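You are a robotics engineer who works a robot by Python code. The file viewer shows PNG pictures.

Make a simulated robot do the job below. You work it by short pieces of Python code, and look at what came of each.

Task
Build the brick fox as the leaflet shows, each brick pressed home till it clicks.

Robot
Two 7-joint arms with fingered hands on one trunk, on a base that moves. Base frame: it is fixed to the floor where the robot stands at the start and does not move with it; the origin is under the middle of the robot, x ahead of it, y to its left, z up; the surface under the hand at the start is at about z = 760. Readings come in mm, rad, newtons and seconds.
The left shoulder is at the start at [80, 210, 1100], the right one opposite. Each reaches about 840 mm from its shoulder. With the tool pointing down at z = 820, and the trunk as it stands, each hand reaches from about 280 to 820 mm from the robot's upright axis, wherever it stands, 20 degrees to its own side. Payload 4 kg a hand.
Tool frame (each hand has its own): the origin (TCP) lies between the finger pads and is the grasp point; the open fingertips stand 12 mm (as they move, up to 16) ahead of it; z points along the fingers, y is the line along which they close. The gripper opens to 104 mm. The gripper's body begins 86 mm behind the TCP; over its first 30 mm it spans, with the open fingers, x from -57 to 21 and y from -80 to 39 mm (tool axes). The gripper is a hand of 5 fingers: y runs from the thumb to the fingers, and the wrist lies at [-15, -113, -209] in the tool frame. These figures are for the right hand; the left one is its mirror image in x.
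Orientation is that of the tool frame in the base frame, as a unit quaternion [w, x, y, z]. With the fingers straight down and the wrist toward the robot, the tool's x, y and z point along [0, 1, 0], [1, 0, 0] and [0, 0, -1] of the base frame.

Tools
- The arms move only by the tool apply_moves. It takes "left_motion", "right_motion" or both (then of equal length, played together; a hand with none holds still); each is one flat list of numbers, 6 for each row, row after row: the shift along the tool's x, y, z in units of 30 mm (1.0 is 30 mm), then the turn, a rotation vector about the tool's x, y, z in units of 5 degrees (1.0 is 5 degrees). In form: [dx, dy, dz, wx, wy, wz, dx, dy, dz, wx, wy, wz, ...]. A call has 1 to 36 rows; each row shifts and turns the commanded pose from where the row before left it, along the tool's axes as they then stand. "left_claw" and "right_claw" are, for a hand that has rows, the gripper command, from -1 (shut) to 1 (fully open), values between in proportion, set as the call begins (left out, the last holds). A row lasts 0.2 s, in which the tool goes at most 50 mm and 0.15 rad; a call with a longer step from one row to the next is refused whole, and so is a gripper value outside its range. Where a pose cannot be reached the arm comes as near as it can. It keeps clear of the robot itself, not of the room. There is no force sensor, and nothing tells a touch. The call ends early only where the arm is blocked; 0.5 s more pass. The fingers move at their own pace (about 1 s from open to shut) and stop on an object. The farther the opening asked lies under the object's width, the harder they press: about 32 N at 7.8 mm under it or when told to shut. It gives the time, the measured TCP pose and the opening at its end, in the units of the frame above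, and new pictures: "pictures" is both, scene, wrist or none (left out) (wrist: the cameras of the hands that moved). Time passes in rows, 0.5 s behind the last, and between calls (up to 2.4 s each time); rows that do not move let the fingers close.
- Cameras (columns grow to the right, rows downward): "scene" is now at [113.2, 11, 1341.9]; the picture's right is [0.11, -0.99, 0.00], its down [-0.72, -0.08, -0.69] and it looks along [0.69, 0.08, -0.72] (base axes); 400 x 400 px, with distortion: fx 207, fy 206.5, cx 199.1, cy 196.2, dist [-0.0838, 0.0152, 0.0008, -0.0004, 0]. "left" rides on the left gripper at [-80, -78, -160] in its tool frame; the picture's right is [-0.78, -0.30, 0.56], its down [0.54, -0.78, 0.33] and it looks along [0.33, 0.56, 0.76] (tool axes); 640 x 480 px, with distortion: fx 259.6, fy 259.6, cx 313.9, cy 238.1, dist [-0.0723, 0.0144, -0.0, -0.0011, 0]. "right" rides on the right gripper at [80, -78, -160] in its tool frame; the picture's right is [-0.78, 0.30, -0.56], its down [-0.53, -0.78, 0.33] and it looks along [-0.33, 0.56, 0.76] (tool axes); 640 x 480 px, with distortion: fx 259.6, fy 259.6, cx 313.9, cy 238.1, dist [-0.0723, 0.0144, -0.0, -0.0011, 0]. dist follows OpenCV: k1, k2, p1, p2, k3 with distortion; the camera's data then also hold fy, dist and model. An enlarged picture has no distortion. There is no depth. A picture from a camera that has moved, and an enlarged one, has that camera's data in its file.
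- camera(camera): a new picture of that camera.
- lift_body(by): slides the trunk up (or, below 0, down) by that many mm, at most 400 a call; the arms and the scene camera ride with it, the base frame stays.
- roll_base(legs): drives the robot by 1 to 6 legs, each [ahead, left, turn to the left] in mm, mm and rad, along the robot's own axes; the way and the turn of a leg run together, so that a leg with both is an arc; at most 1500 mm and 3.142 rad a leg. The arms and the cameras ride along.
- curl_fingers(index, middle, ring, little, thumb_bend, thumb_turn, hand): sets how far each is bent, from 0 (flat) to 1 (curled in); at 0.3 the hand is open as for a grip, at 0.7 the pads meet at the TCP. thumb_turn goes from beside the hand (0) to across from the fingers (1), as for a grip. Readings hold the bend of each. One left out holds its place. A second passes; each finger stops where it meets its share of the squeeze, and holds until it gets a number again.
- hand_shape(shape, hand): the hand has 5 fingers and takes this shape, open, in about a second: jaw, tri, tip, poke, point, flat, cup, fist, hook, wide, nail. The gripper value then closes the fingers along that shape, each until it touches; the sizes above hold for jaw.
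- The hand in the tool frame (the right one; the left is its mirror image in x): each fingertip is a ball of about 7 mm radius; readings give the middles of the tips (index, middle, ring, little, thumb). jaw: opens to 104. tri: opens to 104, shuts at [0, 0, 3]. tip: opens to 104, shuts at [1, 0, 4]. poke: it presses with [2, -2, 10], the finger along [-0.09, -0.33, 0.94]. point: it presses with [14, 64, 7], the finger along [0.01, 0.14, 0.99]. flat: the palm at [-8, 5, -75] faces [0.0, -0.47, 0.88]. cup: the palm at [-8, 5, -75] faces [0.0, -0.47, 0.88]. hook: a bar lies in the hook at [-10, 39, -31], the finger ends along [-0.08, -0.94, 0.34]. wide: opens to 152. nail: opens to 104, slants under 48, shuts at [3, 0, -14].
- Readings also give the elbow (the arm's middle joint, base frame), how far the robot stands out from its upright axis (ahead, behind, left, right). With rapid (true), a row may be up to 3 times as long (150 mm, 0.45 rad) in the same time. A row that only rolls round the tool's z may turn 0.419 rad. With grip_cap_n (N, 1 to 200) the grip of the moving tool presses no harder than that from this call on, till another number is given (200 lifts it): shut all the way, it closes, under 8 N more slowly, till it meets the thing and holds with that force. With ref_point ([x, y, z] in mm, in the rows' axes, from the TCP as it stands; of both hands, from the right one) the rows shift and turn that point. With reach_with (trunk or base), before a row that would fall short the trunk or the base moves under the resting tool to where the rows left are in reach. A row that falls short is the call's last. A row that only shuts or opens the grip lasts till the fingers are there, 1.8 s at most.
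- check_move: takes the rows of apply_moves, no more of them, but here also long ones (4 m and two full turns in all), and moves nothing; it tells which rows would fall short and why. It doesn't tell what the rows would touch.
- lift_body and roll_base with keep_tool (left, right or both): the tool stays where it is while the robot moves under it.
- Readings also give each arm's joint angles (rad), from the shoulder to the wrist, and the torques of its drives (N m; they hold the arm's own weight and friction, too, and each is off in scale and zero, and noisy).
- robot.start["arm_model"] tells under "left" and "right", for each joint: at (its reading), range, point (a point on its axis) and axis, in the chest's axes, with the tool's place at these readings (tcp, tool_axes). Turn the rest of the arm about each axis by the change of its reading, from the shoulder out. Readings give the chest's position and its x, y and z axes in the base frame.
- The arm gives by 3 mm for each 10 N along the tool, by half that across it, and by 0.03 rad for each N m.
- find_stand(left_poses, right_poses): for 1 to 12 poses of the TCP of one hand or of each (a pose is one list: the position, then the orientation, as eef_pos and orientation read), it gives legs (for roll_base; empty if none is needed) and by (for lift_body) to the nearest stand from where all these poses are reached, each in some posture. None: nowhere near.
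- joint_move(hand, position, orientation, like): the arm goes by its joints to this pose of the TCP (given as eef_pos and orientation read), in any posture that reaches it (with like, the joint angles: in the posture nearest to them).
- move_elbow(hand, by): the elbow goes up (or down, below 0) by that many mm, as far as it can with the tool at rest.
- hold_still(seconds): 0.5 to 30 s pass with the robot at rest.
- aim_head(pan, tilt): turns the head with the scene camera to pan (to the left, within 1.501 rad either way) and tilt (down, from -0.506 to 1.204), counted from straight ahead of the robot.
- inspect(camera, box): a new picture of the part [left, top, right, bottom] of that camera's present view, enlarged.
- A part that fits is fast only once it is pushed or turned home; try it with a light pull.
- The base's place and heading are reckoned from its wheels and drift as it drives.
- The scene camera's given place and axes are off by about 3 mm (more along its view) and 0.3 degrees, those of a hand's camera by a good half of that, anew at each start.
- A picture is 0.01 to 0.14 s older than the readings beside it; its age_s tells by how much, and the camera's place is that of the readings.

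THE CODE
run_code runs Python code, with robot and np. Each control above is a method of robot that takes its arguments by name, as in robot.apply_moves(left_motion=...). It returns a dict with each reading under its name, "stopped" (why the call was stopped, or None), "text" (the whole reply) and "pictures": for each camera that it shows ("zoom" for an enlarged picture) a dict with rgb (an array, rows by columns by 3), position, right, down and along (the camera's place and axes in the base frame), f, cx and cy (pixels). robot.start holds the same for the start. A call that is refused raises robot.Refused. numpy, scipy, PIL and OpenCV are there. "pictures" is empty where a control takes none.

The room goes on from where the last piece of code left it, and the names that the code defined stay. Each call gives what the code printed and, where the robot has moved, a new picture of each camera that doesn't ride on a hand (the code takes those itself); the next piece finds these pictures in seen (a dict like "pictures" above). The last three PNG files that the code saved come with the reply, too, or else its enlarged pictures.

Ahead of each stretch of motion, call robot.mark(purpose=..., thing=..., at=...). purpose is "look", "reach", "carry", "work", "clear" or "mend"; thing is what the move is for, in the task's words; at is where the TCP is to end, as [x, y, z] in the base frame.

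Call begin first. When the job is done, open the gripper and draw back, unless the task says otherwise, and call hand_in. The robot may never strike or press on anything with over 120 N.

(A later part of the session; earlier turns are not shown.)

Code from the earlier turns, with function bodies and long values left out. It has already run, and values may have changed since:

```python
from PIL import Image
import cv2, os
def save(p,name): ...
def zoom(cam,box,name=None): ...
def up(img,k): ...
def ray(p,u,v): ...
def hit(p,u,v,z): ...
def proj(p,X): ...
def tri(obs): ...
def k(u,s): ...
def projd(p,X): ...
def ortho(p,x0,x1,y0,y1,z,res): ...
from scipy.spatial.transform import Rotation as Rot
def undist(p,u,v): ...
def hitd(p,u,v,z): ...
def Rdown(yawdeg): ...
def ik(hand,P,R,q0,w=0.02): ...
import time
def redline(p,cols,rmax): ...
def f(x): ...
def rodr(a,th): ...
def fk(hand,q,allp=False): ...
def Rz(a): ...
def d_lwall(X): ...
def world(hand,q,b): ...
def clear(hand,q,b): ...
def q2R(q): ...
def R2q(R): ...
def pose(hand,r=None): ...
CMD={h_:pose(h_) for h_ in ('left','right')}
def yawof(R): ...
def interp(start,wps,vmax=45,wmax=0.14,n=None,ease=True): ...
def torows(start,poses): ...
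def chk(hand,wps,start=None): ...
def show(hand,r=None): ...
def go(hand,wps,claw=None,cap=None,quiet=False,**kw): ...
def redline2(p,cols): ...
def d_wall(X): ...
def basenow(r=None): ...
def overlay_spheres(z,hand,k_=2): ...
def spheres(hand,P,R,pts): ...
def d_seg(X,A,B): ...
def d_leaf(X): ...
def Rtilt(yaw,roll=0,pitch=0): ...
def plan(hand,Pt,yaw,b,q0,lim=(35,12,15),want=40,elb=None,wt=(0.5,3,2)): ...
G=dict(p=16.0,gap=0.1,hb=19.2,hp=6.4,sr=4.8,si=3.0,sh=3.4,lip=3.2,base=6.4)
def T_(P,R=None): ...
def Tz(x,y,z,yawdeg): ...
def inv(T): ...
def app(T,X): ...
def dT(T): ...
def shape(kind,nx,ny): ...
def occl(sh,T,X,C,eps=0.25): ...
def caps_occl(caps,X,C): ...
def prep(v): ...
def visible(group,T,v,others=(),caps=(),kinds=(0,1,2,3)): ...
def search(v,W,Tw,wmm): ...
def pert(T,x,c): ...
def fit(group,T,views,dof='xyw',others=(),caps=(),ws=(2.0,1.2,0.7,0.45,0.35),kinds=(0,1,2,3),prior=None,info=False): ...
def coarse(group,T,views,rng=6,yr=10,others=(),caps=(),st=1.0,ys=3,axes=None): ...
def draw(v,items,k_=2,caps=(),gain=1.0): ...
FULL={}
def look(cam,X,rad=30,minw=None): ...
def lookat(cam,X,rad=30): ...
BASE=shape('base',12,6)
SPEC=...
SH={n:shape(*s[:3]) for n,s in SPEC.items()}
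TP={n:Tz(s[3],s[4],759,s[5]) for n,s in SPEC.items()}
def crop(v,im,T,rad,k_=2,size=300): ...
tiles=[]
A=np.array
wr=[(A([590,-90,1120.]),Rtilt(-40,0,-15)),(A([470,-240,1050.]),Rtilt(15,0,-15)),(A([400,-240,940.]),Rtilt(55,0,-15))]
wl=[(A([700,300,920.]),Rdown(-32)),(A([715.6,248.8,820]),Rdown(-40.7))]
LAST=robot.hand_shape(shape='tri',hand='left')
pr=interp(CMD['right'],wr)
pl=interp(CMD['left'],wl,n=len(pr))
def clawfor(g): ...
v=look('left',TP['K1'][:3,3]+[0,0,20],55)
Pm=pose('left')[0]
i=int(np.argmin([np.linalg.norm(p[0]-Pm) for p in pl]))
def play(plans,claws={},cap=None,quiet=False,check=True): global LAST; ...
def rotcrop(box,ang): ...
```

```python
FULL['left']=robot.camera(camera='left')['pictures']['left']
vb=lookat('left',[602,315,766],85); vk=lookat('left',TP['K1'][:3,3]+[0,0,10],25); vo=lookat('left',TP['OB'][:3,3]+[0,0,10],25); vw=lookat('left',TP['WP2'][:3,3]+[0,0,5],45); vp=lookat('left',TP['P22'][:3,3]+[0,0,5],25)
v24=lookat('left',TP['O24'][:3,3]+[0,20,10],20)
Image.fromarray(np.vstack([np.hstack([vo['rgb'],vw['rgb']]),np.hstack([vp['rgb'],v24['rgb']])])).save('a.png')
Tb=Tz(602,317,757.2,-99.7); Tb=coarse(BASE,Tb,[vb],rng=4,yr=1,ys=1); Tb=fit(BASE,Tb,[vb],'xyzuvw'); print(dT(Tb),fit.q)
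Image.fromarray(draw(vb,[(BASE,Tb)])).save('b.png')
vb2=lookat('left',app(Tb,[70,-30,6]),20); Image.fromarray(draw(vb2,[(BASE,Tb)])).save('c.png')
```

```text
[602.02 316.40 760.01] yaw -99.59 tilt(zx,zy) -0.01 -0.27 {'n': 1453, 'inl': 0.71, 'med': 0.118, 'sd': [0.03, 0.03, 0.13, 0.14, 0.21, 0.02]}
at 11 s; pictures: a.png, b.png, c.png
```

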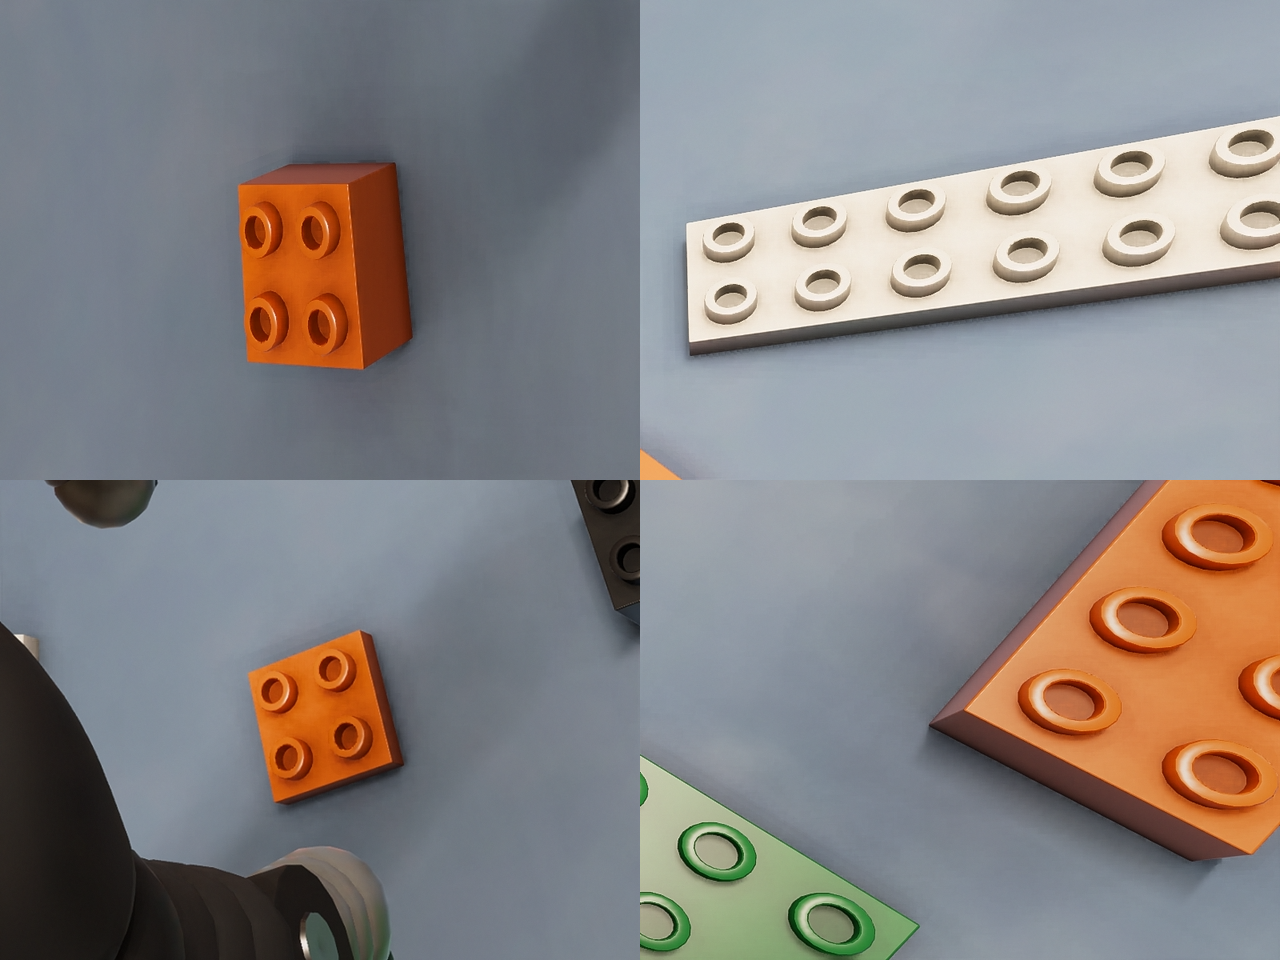

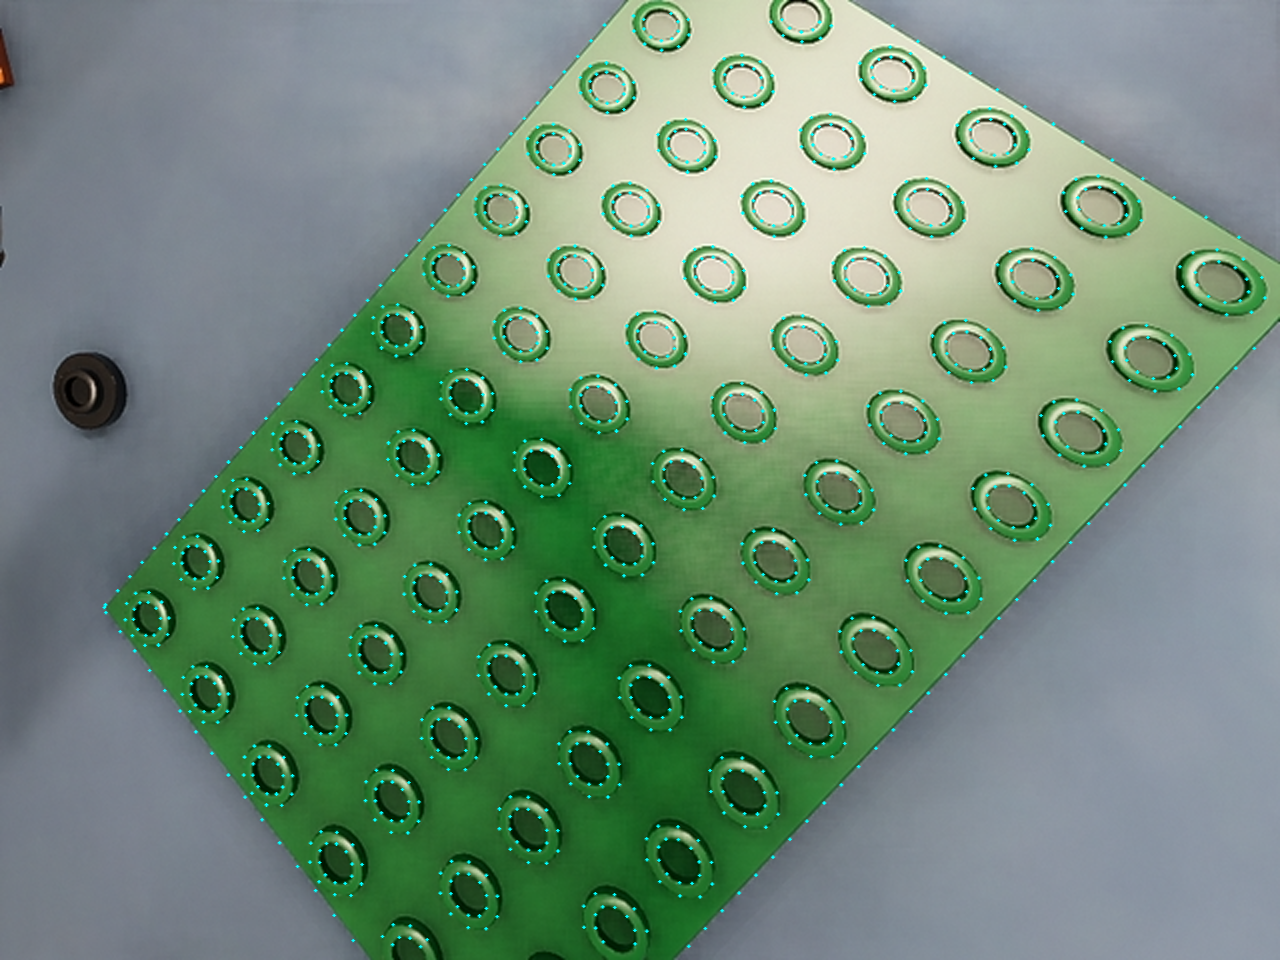

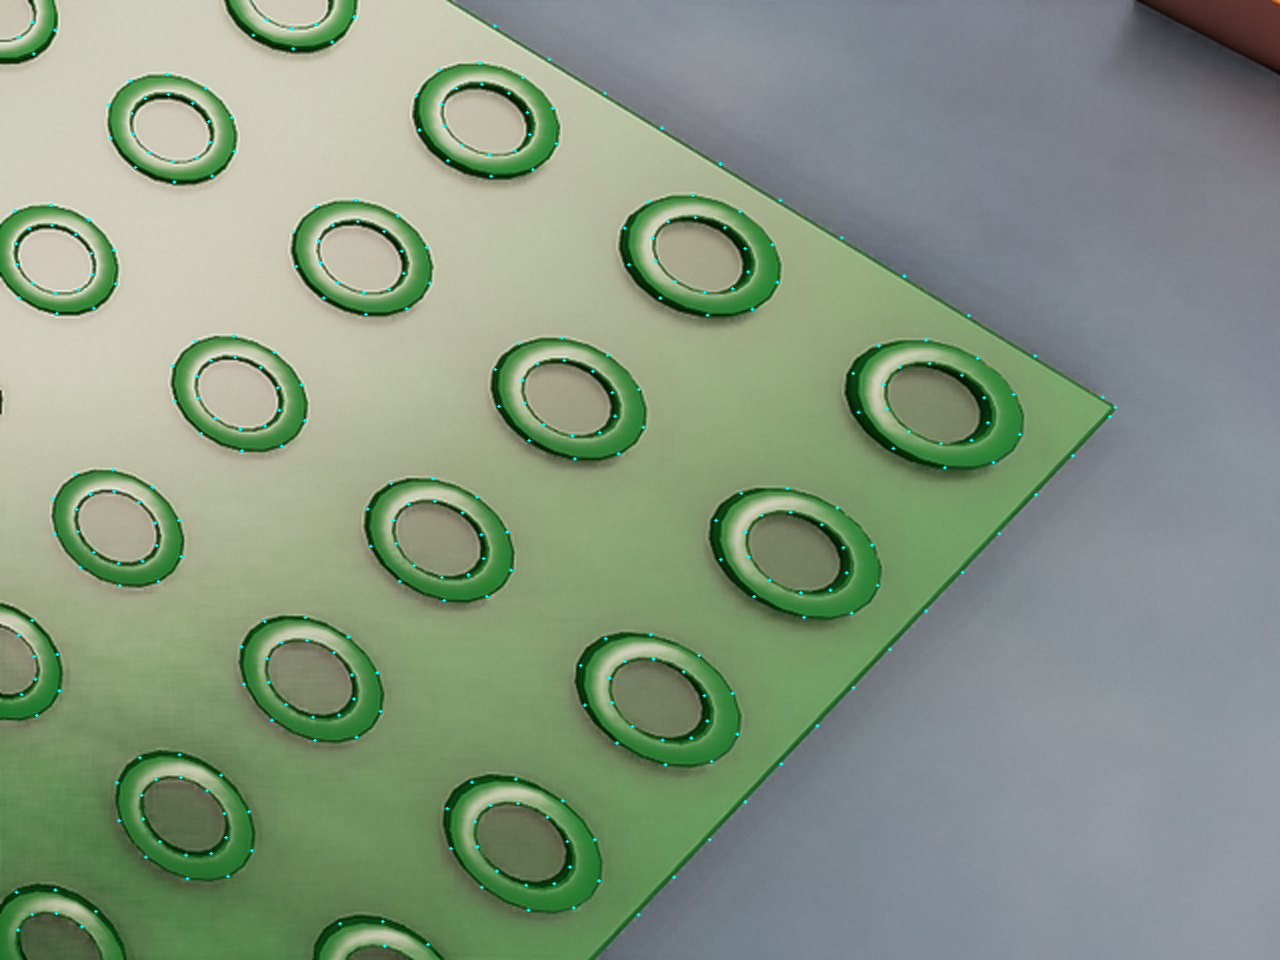

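```python
t0=time.time()
data=[['K1',vk],['OB',vo],['WP2',vw],['P22',vp],['O24',v24]]
Ts={}
for n,v in data:
    T=T_([0,0,1])@TP[n]; T=coarse(SH[n],T,[v],rng=5,yr=3,ys=1.5); Ts[n]=fit(SH[n],T,[v],'xyzw'); print(n,dT(Ts[n]),fit.q)
def score(only=None):
    s=[]
    for n,v in data:
        if only and n not in only: continue
        sh=shape(*SPEC[n][:3]); T=fit(sh,Ts[n],[v],'xyzw',ws=(0.5,0.35,0.3)); rr=[]
        for v_,W,q,nn,wt,sc,K in fit.dat:
            r=((proj(v_,W)-q)*nn).sum(1)/sc; rr.append(np.sum(wt*np.exp(-0.5*(r/0.12)**2))/len(r))
        s.append(rr[0])
    return np.mean(s)
for rep in range(2):
  for key,vals in (('gap',[0.1,0.15,0.2,0.25,0.3,0.35]),('sr',[4.5,4.6,4.7,4.8,4.9]),('si',[2.8,2.9,3.0,3.1,3.2]),('sh',[3.0,3.2,3.4,3.6,3.8]),('hb',[18.6,18.9,19.2,19.5]),('hp',[6.0,6.2,6.4,6.6])):
    sc_=[]
    for x in vals: G[key]=x; sc_.append(score())
    G[key]=vals[int(np.argmax(sc_))]
    if rep: print(key,np.round(sc_,3),G[key])
print(time.time()-t0)
```

```text
K1 [716.47 247.98 756.75] yaw 49.28 tilt(zx,zy) 0.00 0.00 {'n': 323, 'inl': 0.8, 'med': 0.095, 'sd': [0.22, 0.05, 0.56, 0.14]}
OB [705.65 502.12 758.36] yaw 45.47 tilt(zx,zy) 0.00 0.00 {'n': 323, 'inl': 0.69, 'med': 0.108, 'sd': [0.24, 0.46, 0.62, 0.16]}
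WP2 [637.00 68.40 760.21] yaw 24.93 tilt(zx,zy) 0.00 0.00 {'n': 688, 'inl': 0.7, 'med': 0.103, 'sd': [0.05, 0.15, 0.23, 0.06]}
P22 [768.46 326.25 759.20] yaw 49.14 tilt(zx,zy) 0.00 0.00 {'n': 298, 'inl': 0.65, 'med': 0.098, 'sd': [0.46, 0.15, 0.85, 0.2]}
O24 [527.77 168.32 759.53] yaw 81.44 tilt(zx,zy) 0.00 0.00 {'n': 297, 'inl': 0.85, 'med': 0.066, 'sd': [0.09, 0.14, 0.46, 0.08]}
gap [0.642 0.659 0.672 0.675 0.677 0.675] 0.3
sr [0.675 0.677 0.629 0.597 0.58 ] 4.6
si [0.598 0.654 0.677 0.636 0.577] 3.0
sh [0.568 0.586 0.598 0.631 0.677] 3.8
hb [0.653 0.666 0.677 0.682] 19.5
hp [0.677 0.682 0.682 0.676] 6.2
7.1841161251068115
at 11 s; pictures: none, as the robot has not moved
```

```python
for rep in range(3):
  for key,st in (('sh',0.15),('sr',0.07),('si',0.07),('gap',0.05),('hb',0.2),('hp',0.15)):
    vals=G[key]+st*np.arange(-2,3); sc_=[]
    for x in vals: G[key]=float(x); sc_.append(score())
    G[key]=round(float(vals[int(np.argmax(sc_))]),2)
    if rep==2: print(key,np.round(sc_,3),G[key])
  for n,v in data: Ts[n]=fit(shape(*SPEC[n][:3]),Ts[n],[v],'xyzw')
print(G)
tiles=[]
for n,v in data:
    sh=shape(*SPEC[n][:3]); Ts[n]=fit(sh,Ts[n],[v],'xyzw'); print(n,dT(Ts[n]),fit.q)
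    if n!='O24': tiles.append(crop(v,draw(v,[(sh,Ts[n])],k_=4),Ts[n]@T_([25 if n=='WP2' else 0,0,sh['h']/2]),24,k_=4,size=700))
Image.fromarray(np.vstack([np.hstack(tiles[:2]),np.hstack(tiles[2:])])).save('a.png')
```

```text
sh [0.719 0.747 0.75  0.728 0.689] 4.25
sr [0.688 0.734 0.75  0.732 0.698] 4.6
si [0.718 0.746 0.75  0.709 0.653] 3.0
gap [0.72  0.742 0.75  0.747 0.729] 0.25
hb [0.743 0.749 0.75  0.747 0.743] 18.9
hp [0.746 0.75  0.75  0.747 0.742] 6.05
{'p': 16.0, 'gap': 0.25, 'hb': 18.9, 'hp': 6.05, 'sr': 4.6, 'si': 3.0, 'sh': 4.25, 'lip': 3.2, 'base': 6.4}
K1 [715.51 248.20 759.09] yaw 49.33 tilt(zx,zy) 0.00 0.00 {'n': 323, 'inl': 0.93, 'med': 0.06, 'sd': [0.2, 0.05, 0.49, 0.13]}
OB [705.11 501.13 759.13] yaw 45.45 tilt(zx,zy) 0.00 0.00 {'n': 317, 'inl': 0.95, 'med': 0.048, 'sd': [0.17, 0.34, 0.45, 0.13]}
WP2 [637.06 68.56 759.96] yaw 24.92 tilt(zx,zy) 0.00 0.00 {'n': 687, 'inl': 0.93, 'med': 0.061, 'sd': [0.04, 0.13, 0.2, 0.04]}
P22 [768.32 326.18 759.03] yaw 49.16 tilt(zx,zy) 0.00 0.00 {'n': 298, 'inl': 0.96, 'med': 0.034, 'sd': [0.33, 0.11, 0.6, 0.16]}
O24 [527.90 168.47 759.61] yaw 81.45 tilt(zx,zy) 0.00 0.00 {'n': 299, 'inl': 0.99, 'med': 0.041, 'sd': [0.08, 0.12, 0.4, 0.08]}
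at 11 s; pictures: a.png
```

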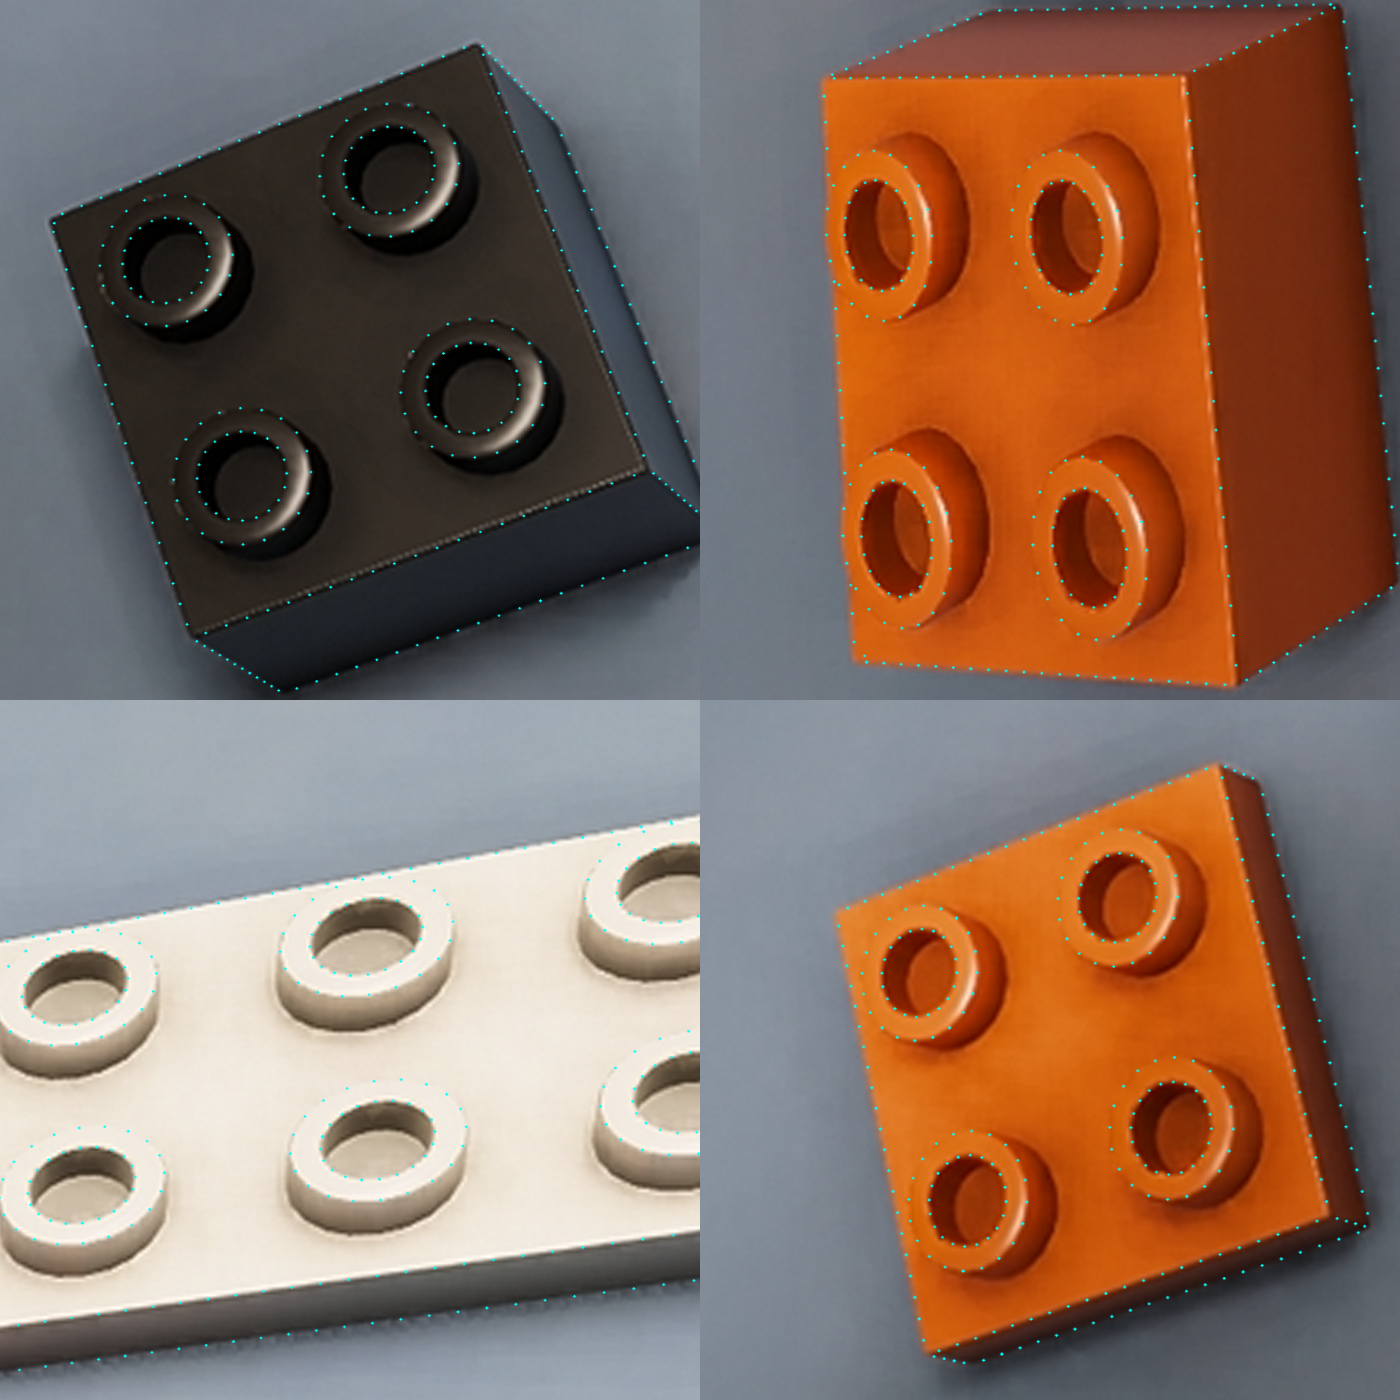

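```python
G.update(hb=19.0,hp=6.15,sh=4.2,base=6.15)
SH={n:shape(*s[:3]) for n,s in SPEC.items()}; BASE=shape('base',12,6)
for n in Ts: TP[n]=Ts[n]
Tb=fit(BASE,Tb,[vb],'xyzuvw'); print(dT(Tb),fit.q)
CAL=[]
def camT(v): 
    U,_,Vt=np.linalg.svd(np.stack([v['right'],v['down'],v['along']],1)); return T_(v['position'],U@Vt)
def toolT(hand='left'): return T_(*pose(hand))
CAL.append((toolT(),camT(vb),Tb.copy()))
print(inv(toolT())@camT(vb))
def fingercaps(hand='left'):
    T=toolT(hand); tips=np.array(LAST[hand+'_fingertips']); sg=-1 if hand=='left' else 1; caps=[]
    roots=[[sg*10,30,-62],[sg*-10,32,-62],[sg*-28,30,-66],[sg*-45,25,-72],[0,-42,-62]]
    for i,(tp,rt) in enumerate(zip(tips,np.array(roots,float))):
        mid=(tp+rt)/2+([0,8,0] if i<4 else [0,-4,0])
        for t in np.linspace(0,1,10):
            caps.append((app(T,(1-t)**2*tp+2*t*(1-t)*mid+t*t*rt),7.6+(6 if i<4 else 12)*t))
    return caps
go('left',[(A([715.5,248.2,840]),Rdown(-40.7)),(A([715.5,248.2,803]),Rdown(-40.7))])
v=look('left',TP['K1'][:3,3]+[0,0,15],42); caps=fingercaps()
T=fit(SH['K1'],coarse(SH['K1'],TP['K1'],[v],rng=3,yr=0,caps=caps),[v],'xyzw',caps=caps); print(dT(T),fit.q)
im=draw(v,[(SH['K1'],T)],caps=caps,gain=1.5)
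for c_,r_ in caps:
    u=proj(v,c_)[0]*2; cv2.circle(im,(int(u[0]),int(u[1])),int(2*r_*v['f']/((c_-v['position'])@v['along'])),(0,255,0),1)
Image.fromarray(im).save('a.png'); save(FULL['left'],'b.png')
vb=lookat('left',Tb[:3,3]+[20,-20,6],70); Tb2=fit(BASE,coarse(BASE,Tb,[vb],rng=3,yr=0),[vb],'xyzuvw'); print(dT(Tb2),fit.q); CAL.append((toolT(),camT(vb),Tb2.copy()))
print(LAST['left_fingertips'])
```

```text
[602.00 316.17 760.45] yaw -99.60 tilt(zx,zy) -0.01 0.24 {'n': 1449, 'inl': 0.76, 'med': 0.103, 'sd': [0.03, 0.03, 0.13, 0.13, 0.19, 0.02]}
[[  -0.77687612    0.53442096    0.33295306  -81.23910844]
 [  -0.29573399   -0.77652836    0.55636779  -77.25689099]
 [   0.5558821     0.33376331    0.76131278 -159.55600914]
 [   0.            0.            0.            1.        ]]
left t 12.5 P [712.9 248.5 804.4] yaw -40.7 P-cmd [-2.6  0.3  1.4] rot err [ 0.21  0.1  -0.01] gap 52.5 stopped None 
   q [1.051, 0.73, -1.428, 1.693, 0.756, -1.112, -0.042] elbow [415.2, 525.8, 946.0] chest z 1169.3
[715.70 250.34 759.77] yaw 49.24 tilt(zx,zy) 0.00 0.00 {'n': 303, 'inl': 0.97, 'med': 0.068, 'sd': [0.2, 0.04, 0.33, 0.15]}
[602.25 318.30 760.49] yaw -99.56 tilt(zx,zy) -0.11 -0.07 {'n': 729, 'inl': 0.84, 'med': 0.074, 'sd': [0.05, 0.05, 0.15, 0.19, 0.25, 0.03]}
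[[-8.9, 32.8, 4.1], [9.4, 33.3, 3.7], [25.2, -7.2, -54.7], [35.6, -8.0, -62.2], [0.2, -33.8, 2.8]]
at 13 s; pictures: scene, a.png, b.png
```

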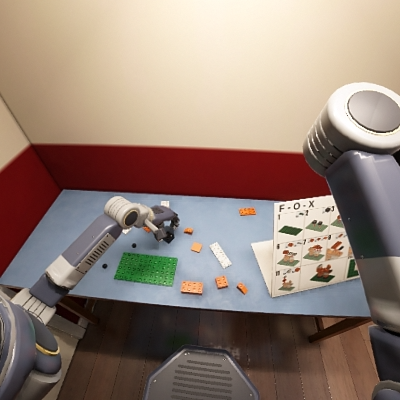

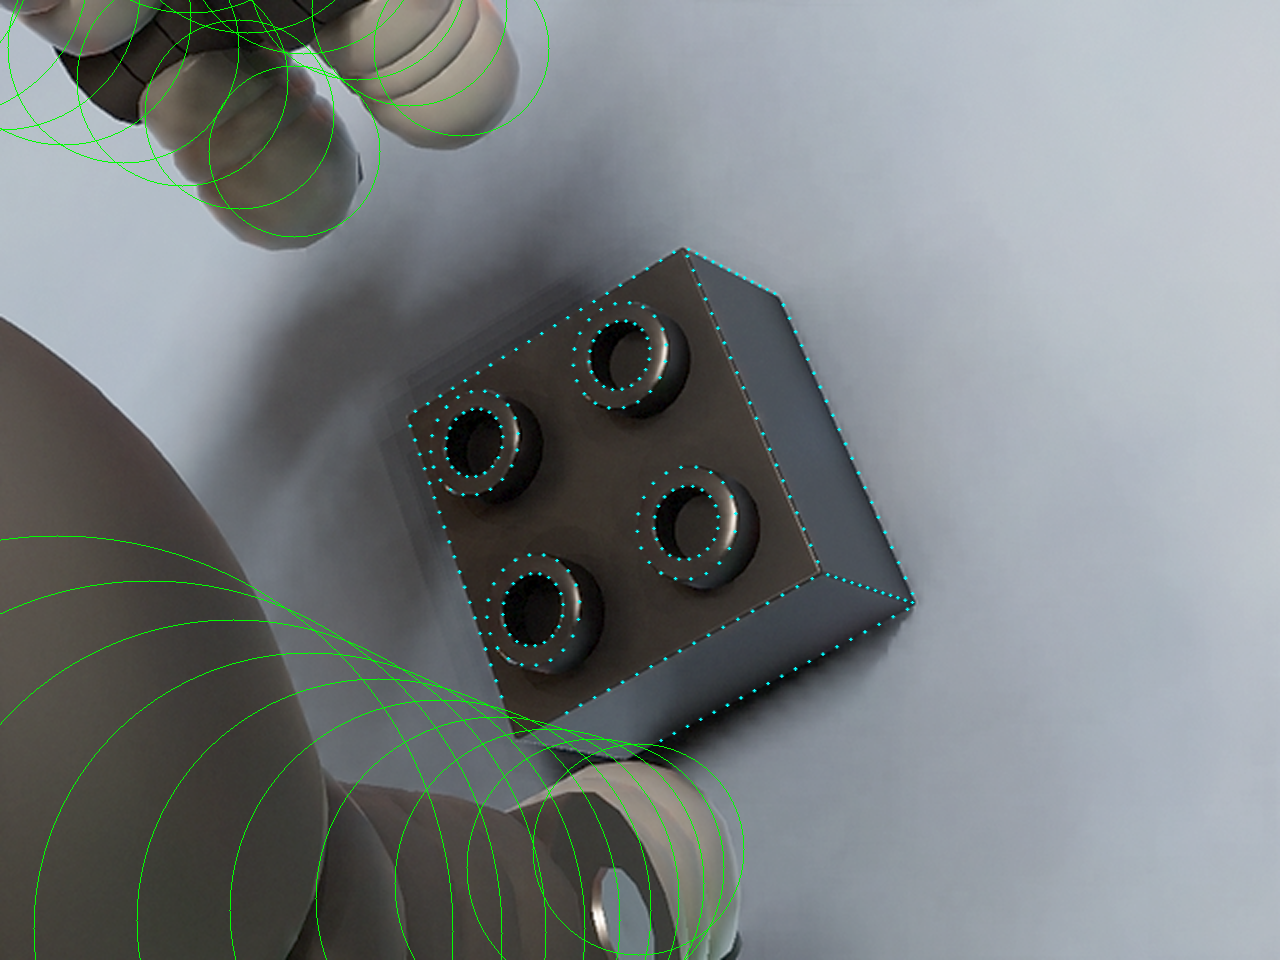

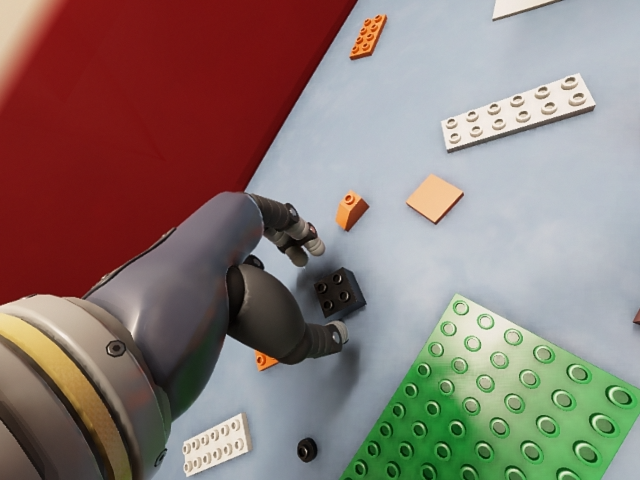

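```python
for i in range(2):
    r=robot.camera(camera='left'); print(list(r.keys()) if i==0 else '',r.get('t'),r.get('left_eef_pos'),r.get('left_orientation'),r['pictures']['left']['position'])
print(LAST['t'],LAST['left_eef_pos'],LAST['left_orientation'])
X1=inv(toolT())@camT(v); print(X1.round(4))
P_,R_,_=world('left',LAST['left_joint angles'],basenow()); print('fk',P_.round(1))
tips=np.array(LAST['left_fingertips'])
va=lookat('left',app(toolT(),[0,33,0]),20); vt=lookat('left',app(toolT(),tips[4]),20)
ims=[]
for vv in (va,vt):
    im=up(vv['rgb'],1).copy()
    for c_ in app(toolT(),tips[[0,1,4]]):
        d=c_-vv['position']; L=np.linalg.norm(d); d/=L; e1=np.cross(d,[0,0,1]); e1/=np.linalg.norm(e1); e2=np.cross(d,e1)
        for u in proj(vv,[c_+7*(np.cos(t)*e1+np.sin(t)*e2) for t in np.linspace(0,6.28,60)]): cv2.circle(im,(int(u[0]),int(u[1])),1,(0,255,0),-1)
    ims.append(im)
Image.fromarray(np.hstack(ims)).save('a.png')
z=look('scene',[715,250,820],70); Image.fromarray(up(z['rgb'],2)).save('b.png')
```

```text
['stopped', 'text', 'taken', 'pictures'] None None None [602.1 238.3 964.5]
 None None None [602.1 238.3 964.5]
12.5 [712.9, 248.5, 804.4] [-0.002, 0.909, 0.417, 0.0]
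[[  -0.7739    0.536     0.3372  -79.7372]
 [  -0.2954   -0.7766    0.5564  -77.9124]
 [   0.5601    0.331     0.7594 -159.951 ]
 [   0.        0.        0.        1.    ]]
fk [712.2 248.6 806.2]
at 13 s; pictures: a.png, b.png
```

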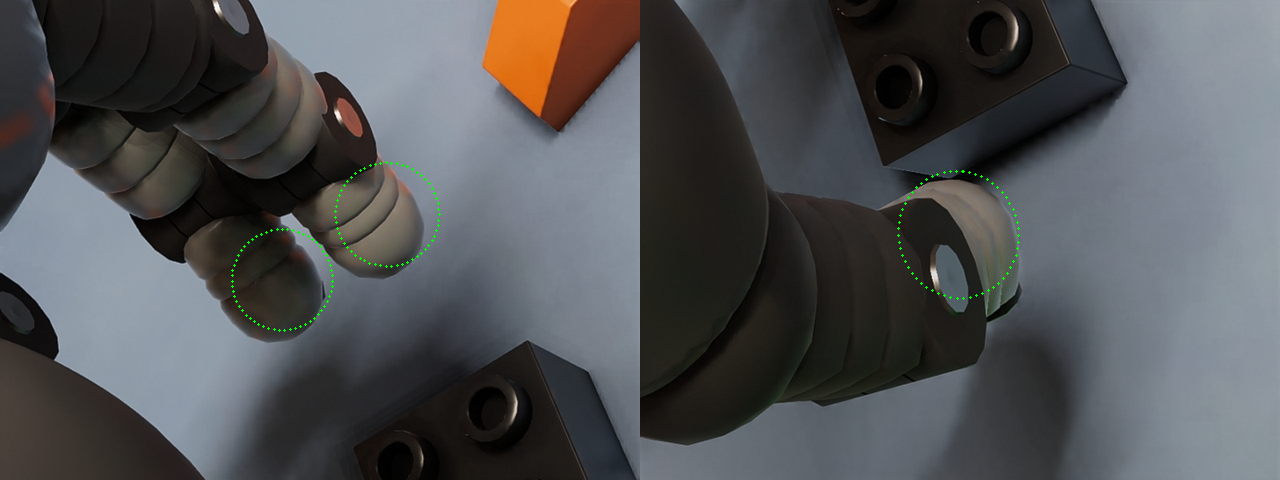

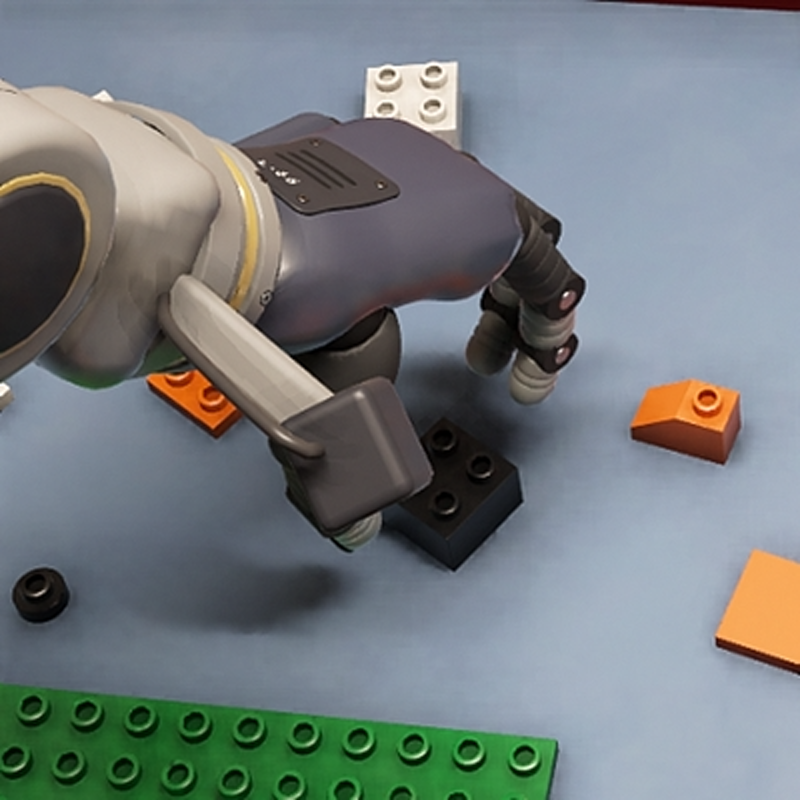

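```python
import re,ast
def cmd_probe(hand='left',n=12):
    tips=np.array(LAST[hand+'_fingertips']); R=CMD[hand][1]; est=[]; rg=np.random.default_rng(1)
    for i in range(n):
        d=rg.uniform(-2,2,3); t=robot.check_move(**{hand+'_motion':[float(x) for x in d/30]+[0,0,0]})['text']
        W=np.array(ast.literal_eval(re.search(r'\(base frame\): (\[\[.*?\]\])',t).group(1))); est.append((W-(tips+d)@R.T).mean(0))
    return np.mean(est,0)
t0=time.time(); print(cmd_probe().round(2),CMD['left'][0],pose('left')[0],time.time()-t0)
print(robot.check_move(left_motion=[0]*6))
```

```text
[713.5  249.3  803.14] [715.5 248.2 803. ] [712.9 248.5 804.4] 2.562899351119995
{'stopped': None, 'text': 'every row is in reach\nleft fingertips at the last pose, as now bent (base frame): [[733.0, 221.0, 799.0], [744.0, 235.0, 799.0], [725.0, 273.0, 858.0], [731.0, 282.0, 864.0], [688.0, 272.0, 800.0]]', 'every row is in reach': '', 'left fingertips at the last pose, as now bent (base frame)': [[733.0, 221.0, 799.0], [744.0, 235.0, 799.0], [725.0, 273.0, 858.0], [731.0, 282.0, 864.0], [688.0, 272.0, 800.0]], 'pictures': {}}
at 13 s; pictures: scene
```

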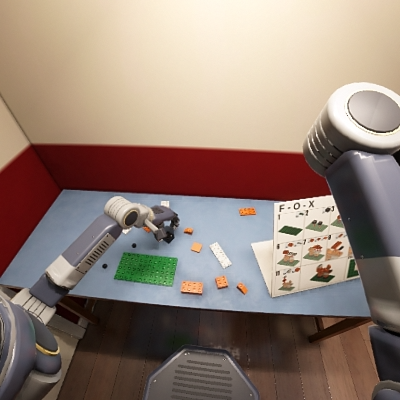

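```python
def tipsat(hand,row):
    t=robot.check_move(**{hand+'_motion':[float(x) for x in row]})['text']
    return np.array(ast.literal_eval(re.search(r'\(base frame\): (\[\[.*?\]\])',t).group(1)))
def sync(hand='left',n=10):
    W0=tipsat(hand,[0]*6).mean(0); ax=[]
    for i in range(3):
        d=np.zeros(6); d[i]=100; ax.append((tipsat(hand,d).mean(0)-W0)/3000)
    U,_,Vt=np.linalg.svd(np.array(ax).T); R=U@Vt; old=CMD[hand]
    assert Rot.from_matrix(R@pose(hand)[1].T).magnitude()<0.1,ax
    CMD[hand]=(old[0],R); CMD[hand]=(cmd_probe(hand,n),R); print('sync',(CMD[hand][0]-old[0]).round(2),np.degrees(Rot.from_matrix(R@old[1].T).as_rotvec()).round(2))
sync()
XC=T_([-80,-78,-160],None); XC[:3,:3]=(inv(toolT())@camT(v))[:3,:3]
def cmdT(hand='left'): return T_(*CMD[hand])
Tk=cmdT()@inv(toolT())@T; print('brick in cmd frame',dT(Tk))
Pg=A([Tk[0,3],Tk[1,3],Tk[2,3]+17.0]); Rg=Rdown(np.degrees(np.arctan2(Tk[1,0],Tk[0,0]))-90); Pg=Pg-Rg@[0.5,-0.6,0]
go('left',[(Pg+[0,0,12],Rg),(Pg,Rg)],vmax=15)
r=play({'left':[(Pg,Rg)]},{'left':-1}); print(r['left_fingertips'],r['left_joint torques'])
v=look('left',app(toolT(),[0,0,5]),34); caps=fingercaps()
T2=fit(SH['K1'],coarse(SH['K1'],toolT()@inv(cmdT())@Tk,[v],rng=3,yr=3,ys=1.5,caps=caps),[v],'xyzuvw',caps=caps); print(dT(T2),fit.q); print('in tool',(inv(toolT())@T2).round(3))
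Image.fromarray(draw(v,[(SH['K1'],T2)],caps=caps,gain=1.5)).save('a.png')
z=look('scene',[715,250,790],50); Image.fromarray(up(z['rgb'],2)).save('b.png')
```

```text
Traceback (most recent call last):
  File "code31", line 11, in <module>
    sync()
    ~~~~^^
  File "code31", line 7, in sync
    d=np.zeros(6); d[i]=100; ax.append((tipsat(hand,d).mean(0)-W0)/3000)
                                        ~~~~~~^^^^^^^^
  File "code31", line 2, in tipsat
    t=robot.check_move(**{hand+'_motion':[float(x) for x in row]})['text']
      ~~~~~~~~~~~~~~~~^^^^^^^^^^^^^^^^^^^^^^^^^^^^^^^^^^^^^^^^^^^^
Refused: 100.0 is not a number from -50 to 50
at 13 s; pictures: scene
```

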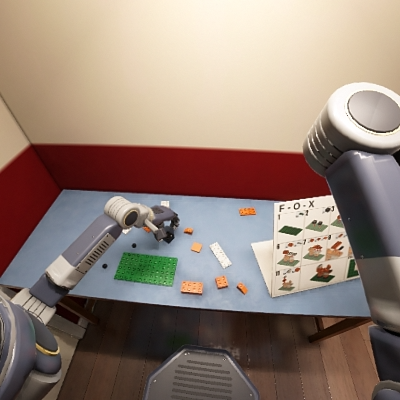

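```python
def sync(hand='left',n=8):
    W0=tipsat(hand,[0]*6).mean(0); ax=[]
    for i in range(3):
        d=np.zeros(6); d[i]=25; ax.append((tipsat(hand,d).mean(0)-W0)/750)
    U,_,Vt=np.linalg.svd(np.array(ax).T); R=U@Vt; old=CMD[hand]
    assert Rot.from_matrix(R@pose(hand)[1].T).magnitude()<0.1,ax
    CMD[hand]=(old[0],R); CMD[hand]=(cmd_probe(hand,n),R); print('sync',(CMD[hand][0]-old[0]).round(2),np.degrees(Rot.from_matrix(R@old[1].T).as_rotvec()).round(2))
t0=time.time(); sync(); print(time.time()-t0)
XC=T_([-80,-78,-160],None); XC[:3,:3]=(inv(toolT())@camT(v))[:3,:3]
def cmdT(hand='left'): return T_(*CMD[hand])
Tk=cmdT()@inv(toolT())@T; print('brick in cmd frame',dT(Tk))
Pg=A([Tk[0,3],Tk[1,3],Tk[2,3]+17.0]); Rg=Rdown(np.degrees(np.arctan2(Tk[1,0],Tk[0,0]))-90); Pg=Pg-Rg@[0.5,-0.6,0]
go('left',[(Pg+[0,0,12],Rg),(Pg,Rg)],vmax=15)
r=play({'left':[(Pg,Rg)]},{'left':-1}); print(r['left_fingertips'],r['left_joint torques'])
v=look('left',app(toolT(),[0,0,5]),34); caps=fingercaps()
T2=fit(SH['K1'],coarse(SH['K1'],T,[v],rng=3,yr=3,ys=1.5,caps=caps),[v],'xyzuvw',caps=caps); print(dT(T2),fit.q); print('in tool',(inv(toolT())@T2).round(3))
Image.fromarray(draw(v,[(SH['K1'],T2)],caps=caps,gain=1.5)).save('a.png')
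z=look('scene',[715,250,790],50); Image.fromarray(up(z['rgb'],2)).save('b.png')
```

```text
sync [-2.08  1.11  0.12] [ 0.02  0.04 -0.06]
7.5232765674591064
brick in cmd frame [716.27 251.01 758.48] yaw 49.19 tilt(zx,zy) -0.06 0.18
left t 13.4 P [715.2 249.6 775.9] yaw -40.7 P-cmd [-1.2 -0.6  0.4] rot err [0.21 0.1  0.1 ] gap 52.5 stopped None 
   q [1.065, 0.682, -1.457, 1.628, 0.733, -1.044, -0.091] elbow [403.2, 518.9, 933.1] chest z 1169.3
left t 15.3 P [715.4 249.7 776.4] yaw -40.7 P-cmd [-1.  -0.5  0.9] rot err [0.21 0.1  0.1 ] gap 23.3 stopped None 
   q [1.065, 0.682, -1.457, 1.63, 0.733, -1.044, -0.089] elbow [403.2, 518.9, 933.1] chest z 1169.3
[[-8.0, 19.4, 3.7], [10.1, 19.3, 3.3], [25.3, -6.9, -59.5], [36.0, -8.6, -65.9], [-0.1, -21.0, 3.3]] [-0.64, 7.74, 5.08, 5.23, 0.17, 0.84, 0.18]
[715.09 250.68 759.74] yaw 50.07 tilt(zx,zy) -0.17 -0.94 {'n': 254, 'inl': 0.97, 'med': 0.046, 'sd': [0.31, 0.09, 0.36, 0.26, 0.28, 0.17]}
in tool [[ 1.0000e+00 -1.4000e-02 -1.3000e-02  5.1400e-01]
 [-1.4000e-02 -1.0000e+00  5.0000e-03 -8.1900e-01]
 [-1.3000e-02 -5.0000e-03 -1.0000e+00  1.6665e+01]
 [ 0.0000e+00  0.0000e+00  0.0000e+00  1.0000e+00]]
at 15 s; pictures: scene, a.png, b.png
```

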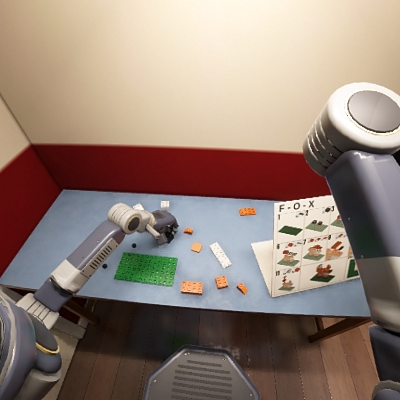

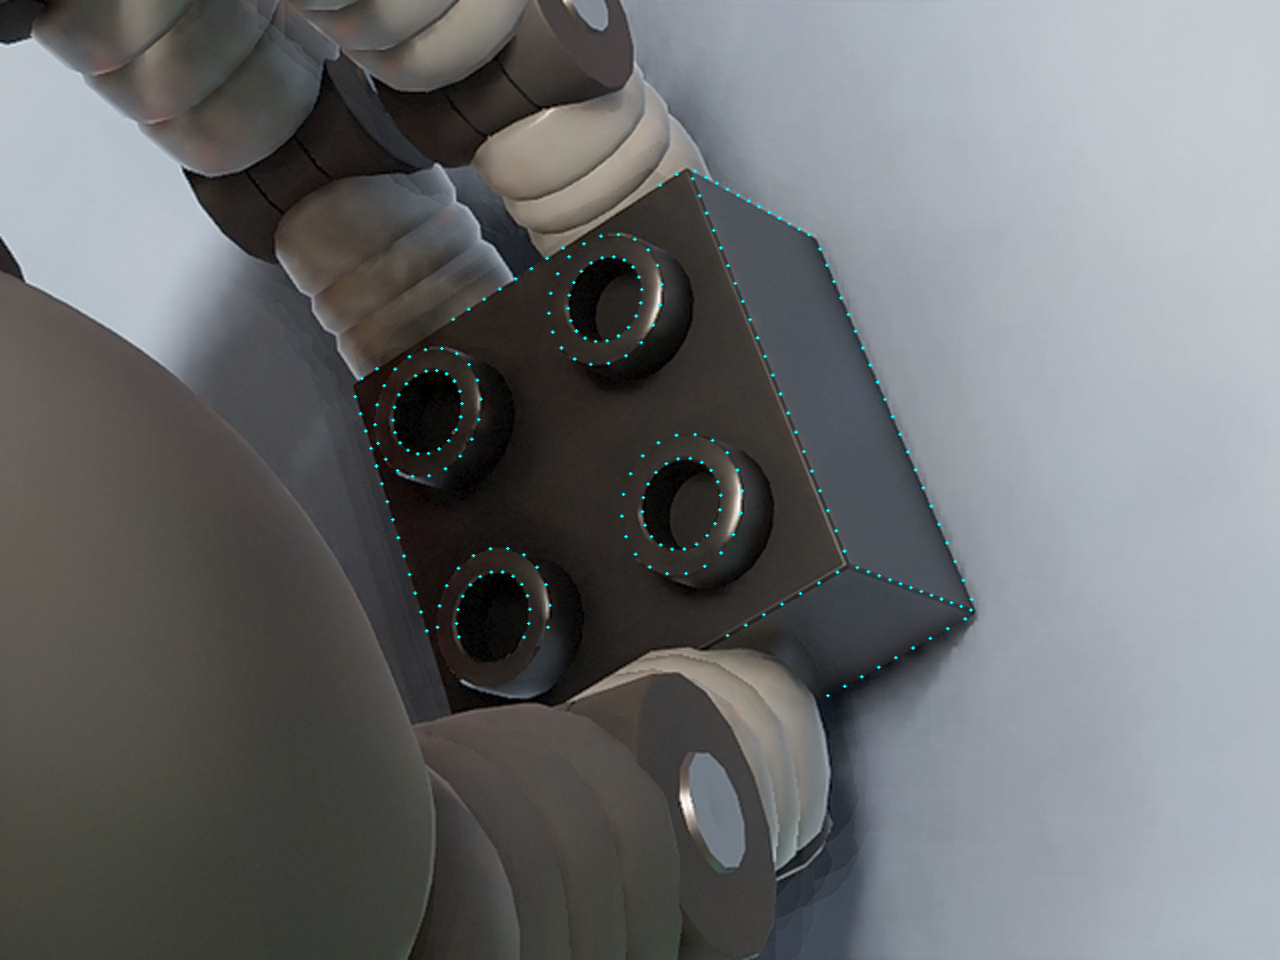

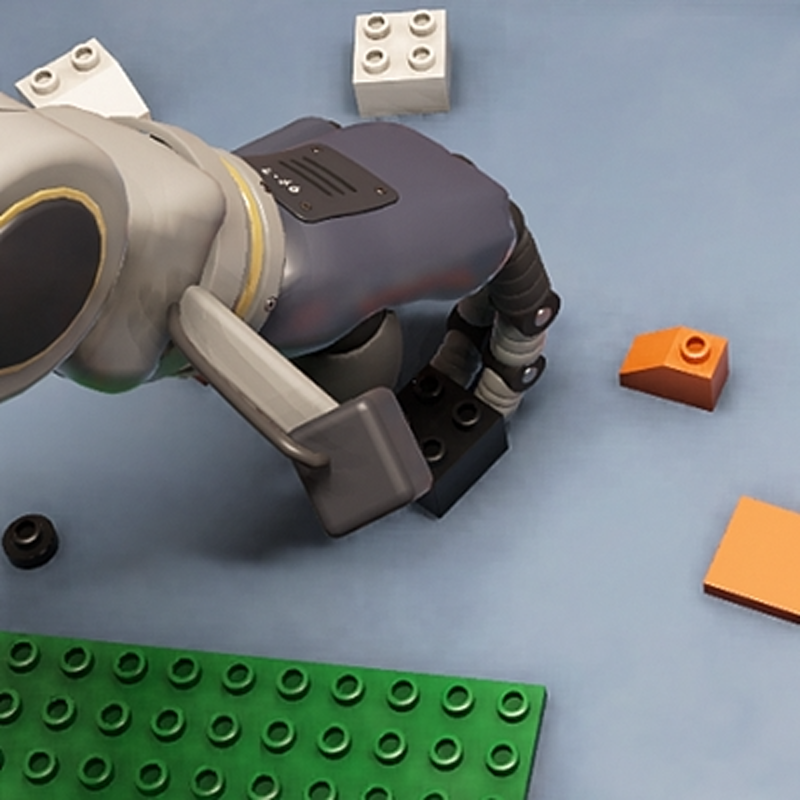

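```python
_fc=fingercaps
def fingercaps(hand='left'):
    T=toolT(hand); return _fc(hand)+[(app(T,s[:3]),s[3]) for s in ([0,-36,-45,18],[0,-33,-62,23],[5,-25,-88,31],[12,12,-80,34],[12,-45,-120,42],[15,-75,-160,44])]
LZ=6.4; BH=19.2; PH=6.4
def colx(c0,c1): return ((c0+c1)/2-5.5)*16
TGT=dict(legR0=(colx(3,4),0,LZ),legF0=(colx(7,8),0,LZ),legR1=(colx(3,4),0,LZ+BH),legF1=(colx(7,8),0,LZ+BH),belly=(colx(3,8),0,LZ+2*BH),
 body=(colx(3,6),0,LZ+2*BH+PH),chest=(colx(7,8),0,LZ+2*BH+PH),rump=(colx(2,4),0,LZ+3*BH+PH),jaw=(colx(5,10),0,LZ+3*BH+PH),
 back=(colx(5,6),0,LZ+3*BH+2*PH),head=(colx(7,8),0,LZ+3*BH+2*PH),snout=(colx(9,10),0,LZ+3*BH+2*PH),brow=(colx(7,8),0,LZ+4*BH+2*PH),nose=(colx(10,10),0,LZ+3*BH+3*PH),
 eyeA=(colx(8,8),8,LZ+4*BH+3*PH),eyeB=(colx(8,8),-8,LZ+4*BH+3*PH),earA=(colx(7,8),24,LZ+4*BH+3*PH),earB=(colx(7,8),-24,LZ+4*BH+3*PH),tail=(colx(2,3),0,LZ+4*BH+PH),tip=(colx(2,3),0,LZ+5*BH+PH))
BUILT=[(BASE,np.eye(4))]; NAMES=['base']
class St: pass
Z=St(); Z.Tb=Tb2.copy(); Z.n='K1'; Z.H=inv(toolT())@T2; Z.log=[]
def set_target(slot,handyaw,yaws=(0,90,180,270)):
    best=min(yaws,key=lambda y:abs((yawof((Z.Tb@Tz(*TGT[slot],y)@inv(Z.H))[:3,:3])-handyaw+180)%360-180)); Z.Tl=Tz(*TGT[slot],best); Z.slot=slot
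def toolfor(dz,Tb_=None):
    T=(Z.Tb if Tb_ is None else Tb_)@T_([0,0,dz])@Z.Tl@inv(Z.H); return (T[:3,3].copy(),T[:3,:3].copy())
def relstr(E): 
    rv=np.degrees(Rot.from_matrix(E[:3,:3]).as_rotvec()); return 'dx %.2f dy %.2f dz %.2f | rx %.2f ry %.2f yaw %.2f'%(*E[:3,3],*rv)
def measure(held=True,rng=3,hrng=2,pic=True,hprior=(3,3,1.0,3,3,5),Tp=None,gain=1.3):
    tT=toolT(); caps=fingercaps(); sh=SH[Z.n]; Th=tT@Z.H if Tp is None else Tp
    v1=look('left',Th[:3,3]+[0,0,sh['h']/2],max(32,sh['a']+8))
    top=max(Tl[2,3]+s['h'] for s,Tl in BUILT)
    cen=Z.Tb[:3,3]; v2=lookat('left',cen+[0,0,top*0.3],85)
    oth=[(sh,Th)]
    Tb_=coarse(BUILT,Z.Tb,[v2],rng=rng,yr=0 if rng<4 else 2,ys=1,others=oth,caps=caps) if rng else Z.Tb
    Tb_=fit(BUILT,Tb_,[v2,v1],'xyzuvw',others=oth,caps=caps,prior=(5,5,5,0.4,0.4,2)); qb=fit.q
    ob=[(s,Tb_@Tl) for s,Tl in BUILT]
    if hrng: Th=coarse(sh,Th,[v1],rng=hrng,yr=0 if sh['kind']=='round' else 3,ys=1.5,others=ob,caps=caps,st=0.7)
    Th=fit(sh,Th,[v1],'xyzuv' if sh['kind']=='round' else 'xyzuvw',others=ob,caps=caps,prior=hprior,ws=(1.2,0.8,0.6,0.4,0.3)); qh=fit.q
    Z.Tb=Tb_; Z.Th=Th; Z.v=(v1,v2); Hn=inv(tT)@Th
    if held: print('  slip',relstr(inv(Z.H)@Hn)); Z.H=Hn
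    E=inv(Tb_@T_(Z.Tl[:3,3]))@Th@inv(T_([0,0,0],Z.Tl[:3,:3])); Z.E=E
    print('  OFFSET',relstr(E),'| plate',dT(Tb_),'inl',qb['inl'],'part inl',qh['inl'],'sd',qh['sd'][:3])
    Z.log.append((cmdT(),tT,Tb_.copy(),Th.copy()))
    if pic: Image.fromarray(np.hstack([draw(v_,[(sh,Th),(BUILT,Tb_)],k_=k2,caps=caps,gain=gain)[:720] if k2==1.5 else None for v_,k2 in ((v1,1.5),(v2,1.5))])).save('a.png')
    Z.Tbc=cmdT()@inv(tT)@Tb_
    return E
Z.Tbc=cmdT()@inv(toolT())@Z.Tb
set_target('legR0',-10); Ph,Rh=toolfor(9); print(Ph,yawof(Rh))
robot.mark(purpose='carry',thing='black 2x2 brick to the rear leg place',at=[float(x) for x in toolfor(0)[0]])
P0,R0_=CMD['left']
go('left',[(P0+[-3,3,25],R0_),((P0+Ph)/2+[0,0,38],Rdown(-25)),(Ph+[2,-2,18],Rh),(Ph,Rh)],vmax=35)
measure(rng=4)
```

```text
[608.17681149 349.38132797 792.61103844] -10.349600974274773
left t 17.2 P [608.1 349.1 793.8] yaw -10.4 P-cmd [-0.1 -0.3  1.2] rot err [ 0.11  0.06 -0.04] gap 23.3 stopped None 
   q [1.85, 0.759, -2.089, 2.122, 0.346, -1.077, 0.518] elbow [263.0, 570.8, 959.2] chest z 1169.1
  slip dx 0.12 dy 0.03 dz -1.11 | rx -0.09 ry -0.22 yaw 0.50
  OFFSET dx -0.53 dy -0.41 dz 9.89 | rx 0.11 ry 0.22 yaw 0.53 | plate [602.41 317.63 759.62] yaw -99.64 tilt(zx,zy) -0.03 -0.19 inl 0.82 part inl 0.99 sd [0.28, 0.16, 0.39]
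at 17 s; pictures: scene, a.png
```

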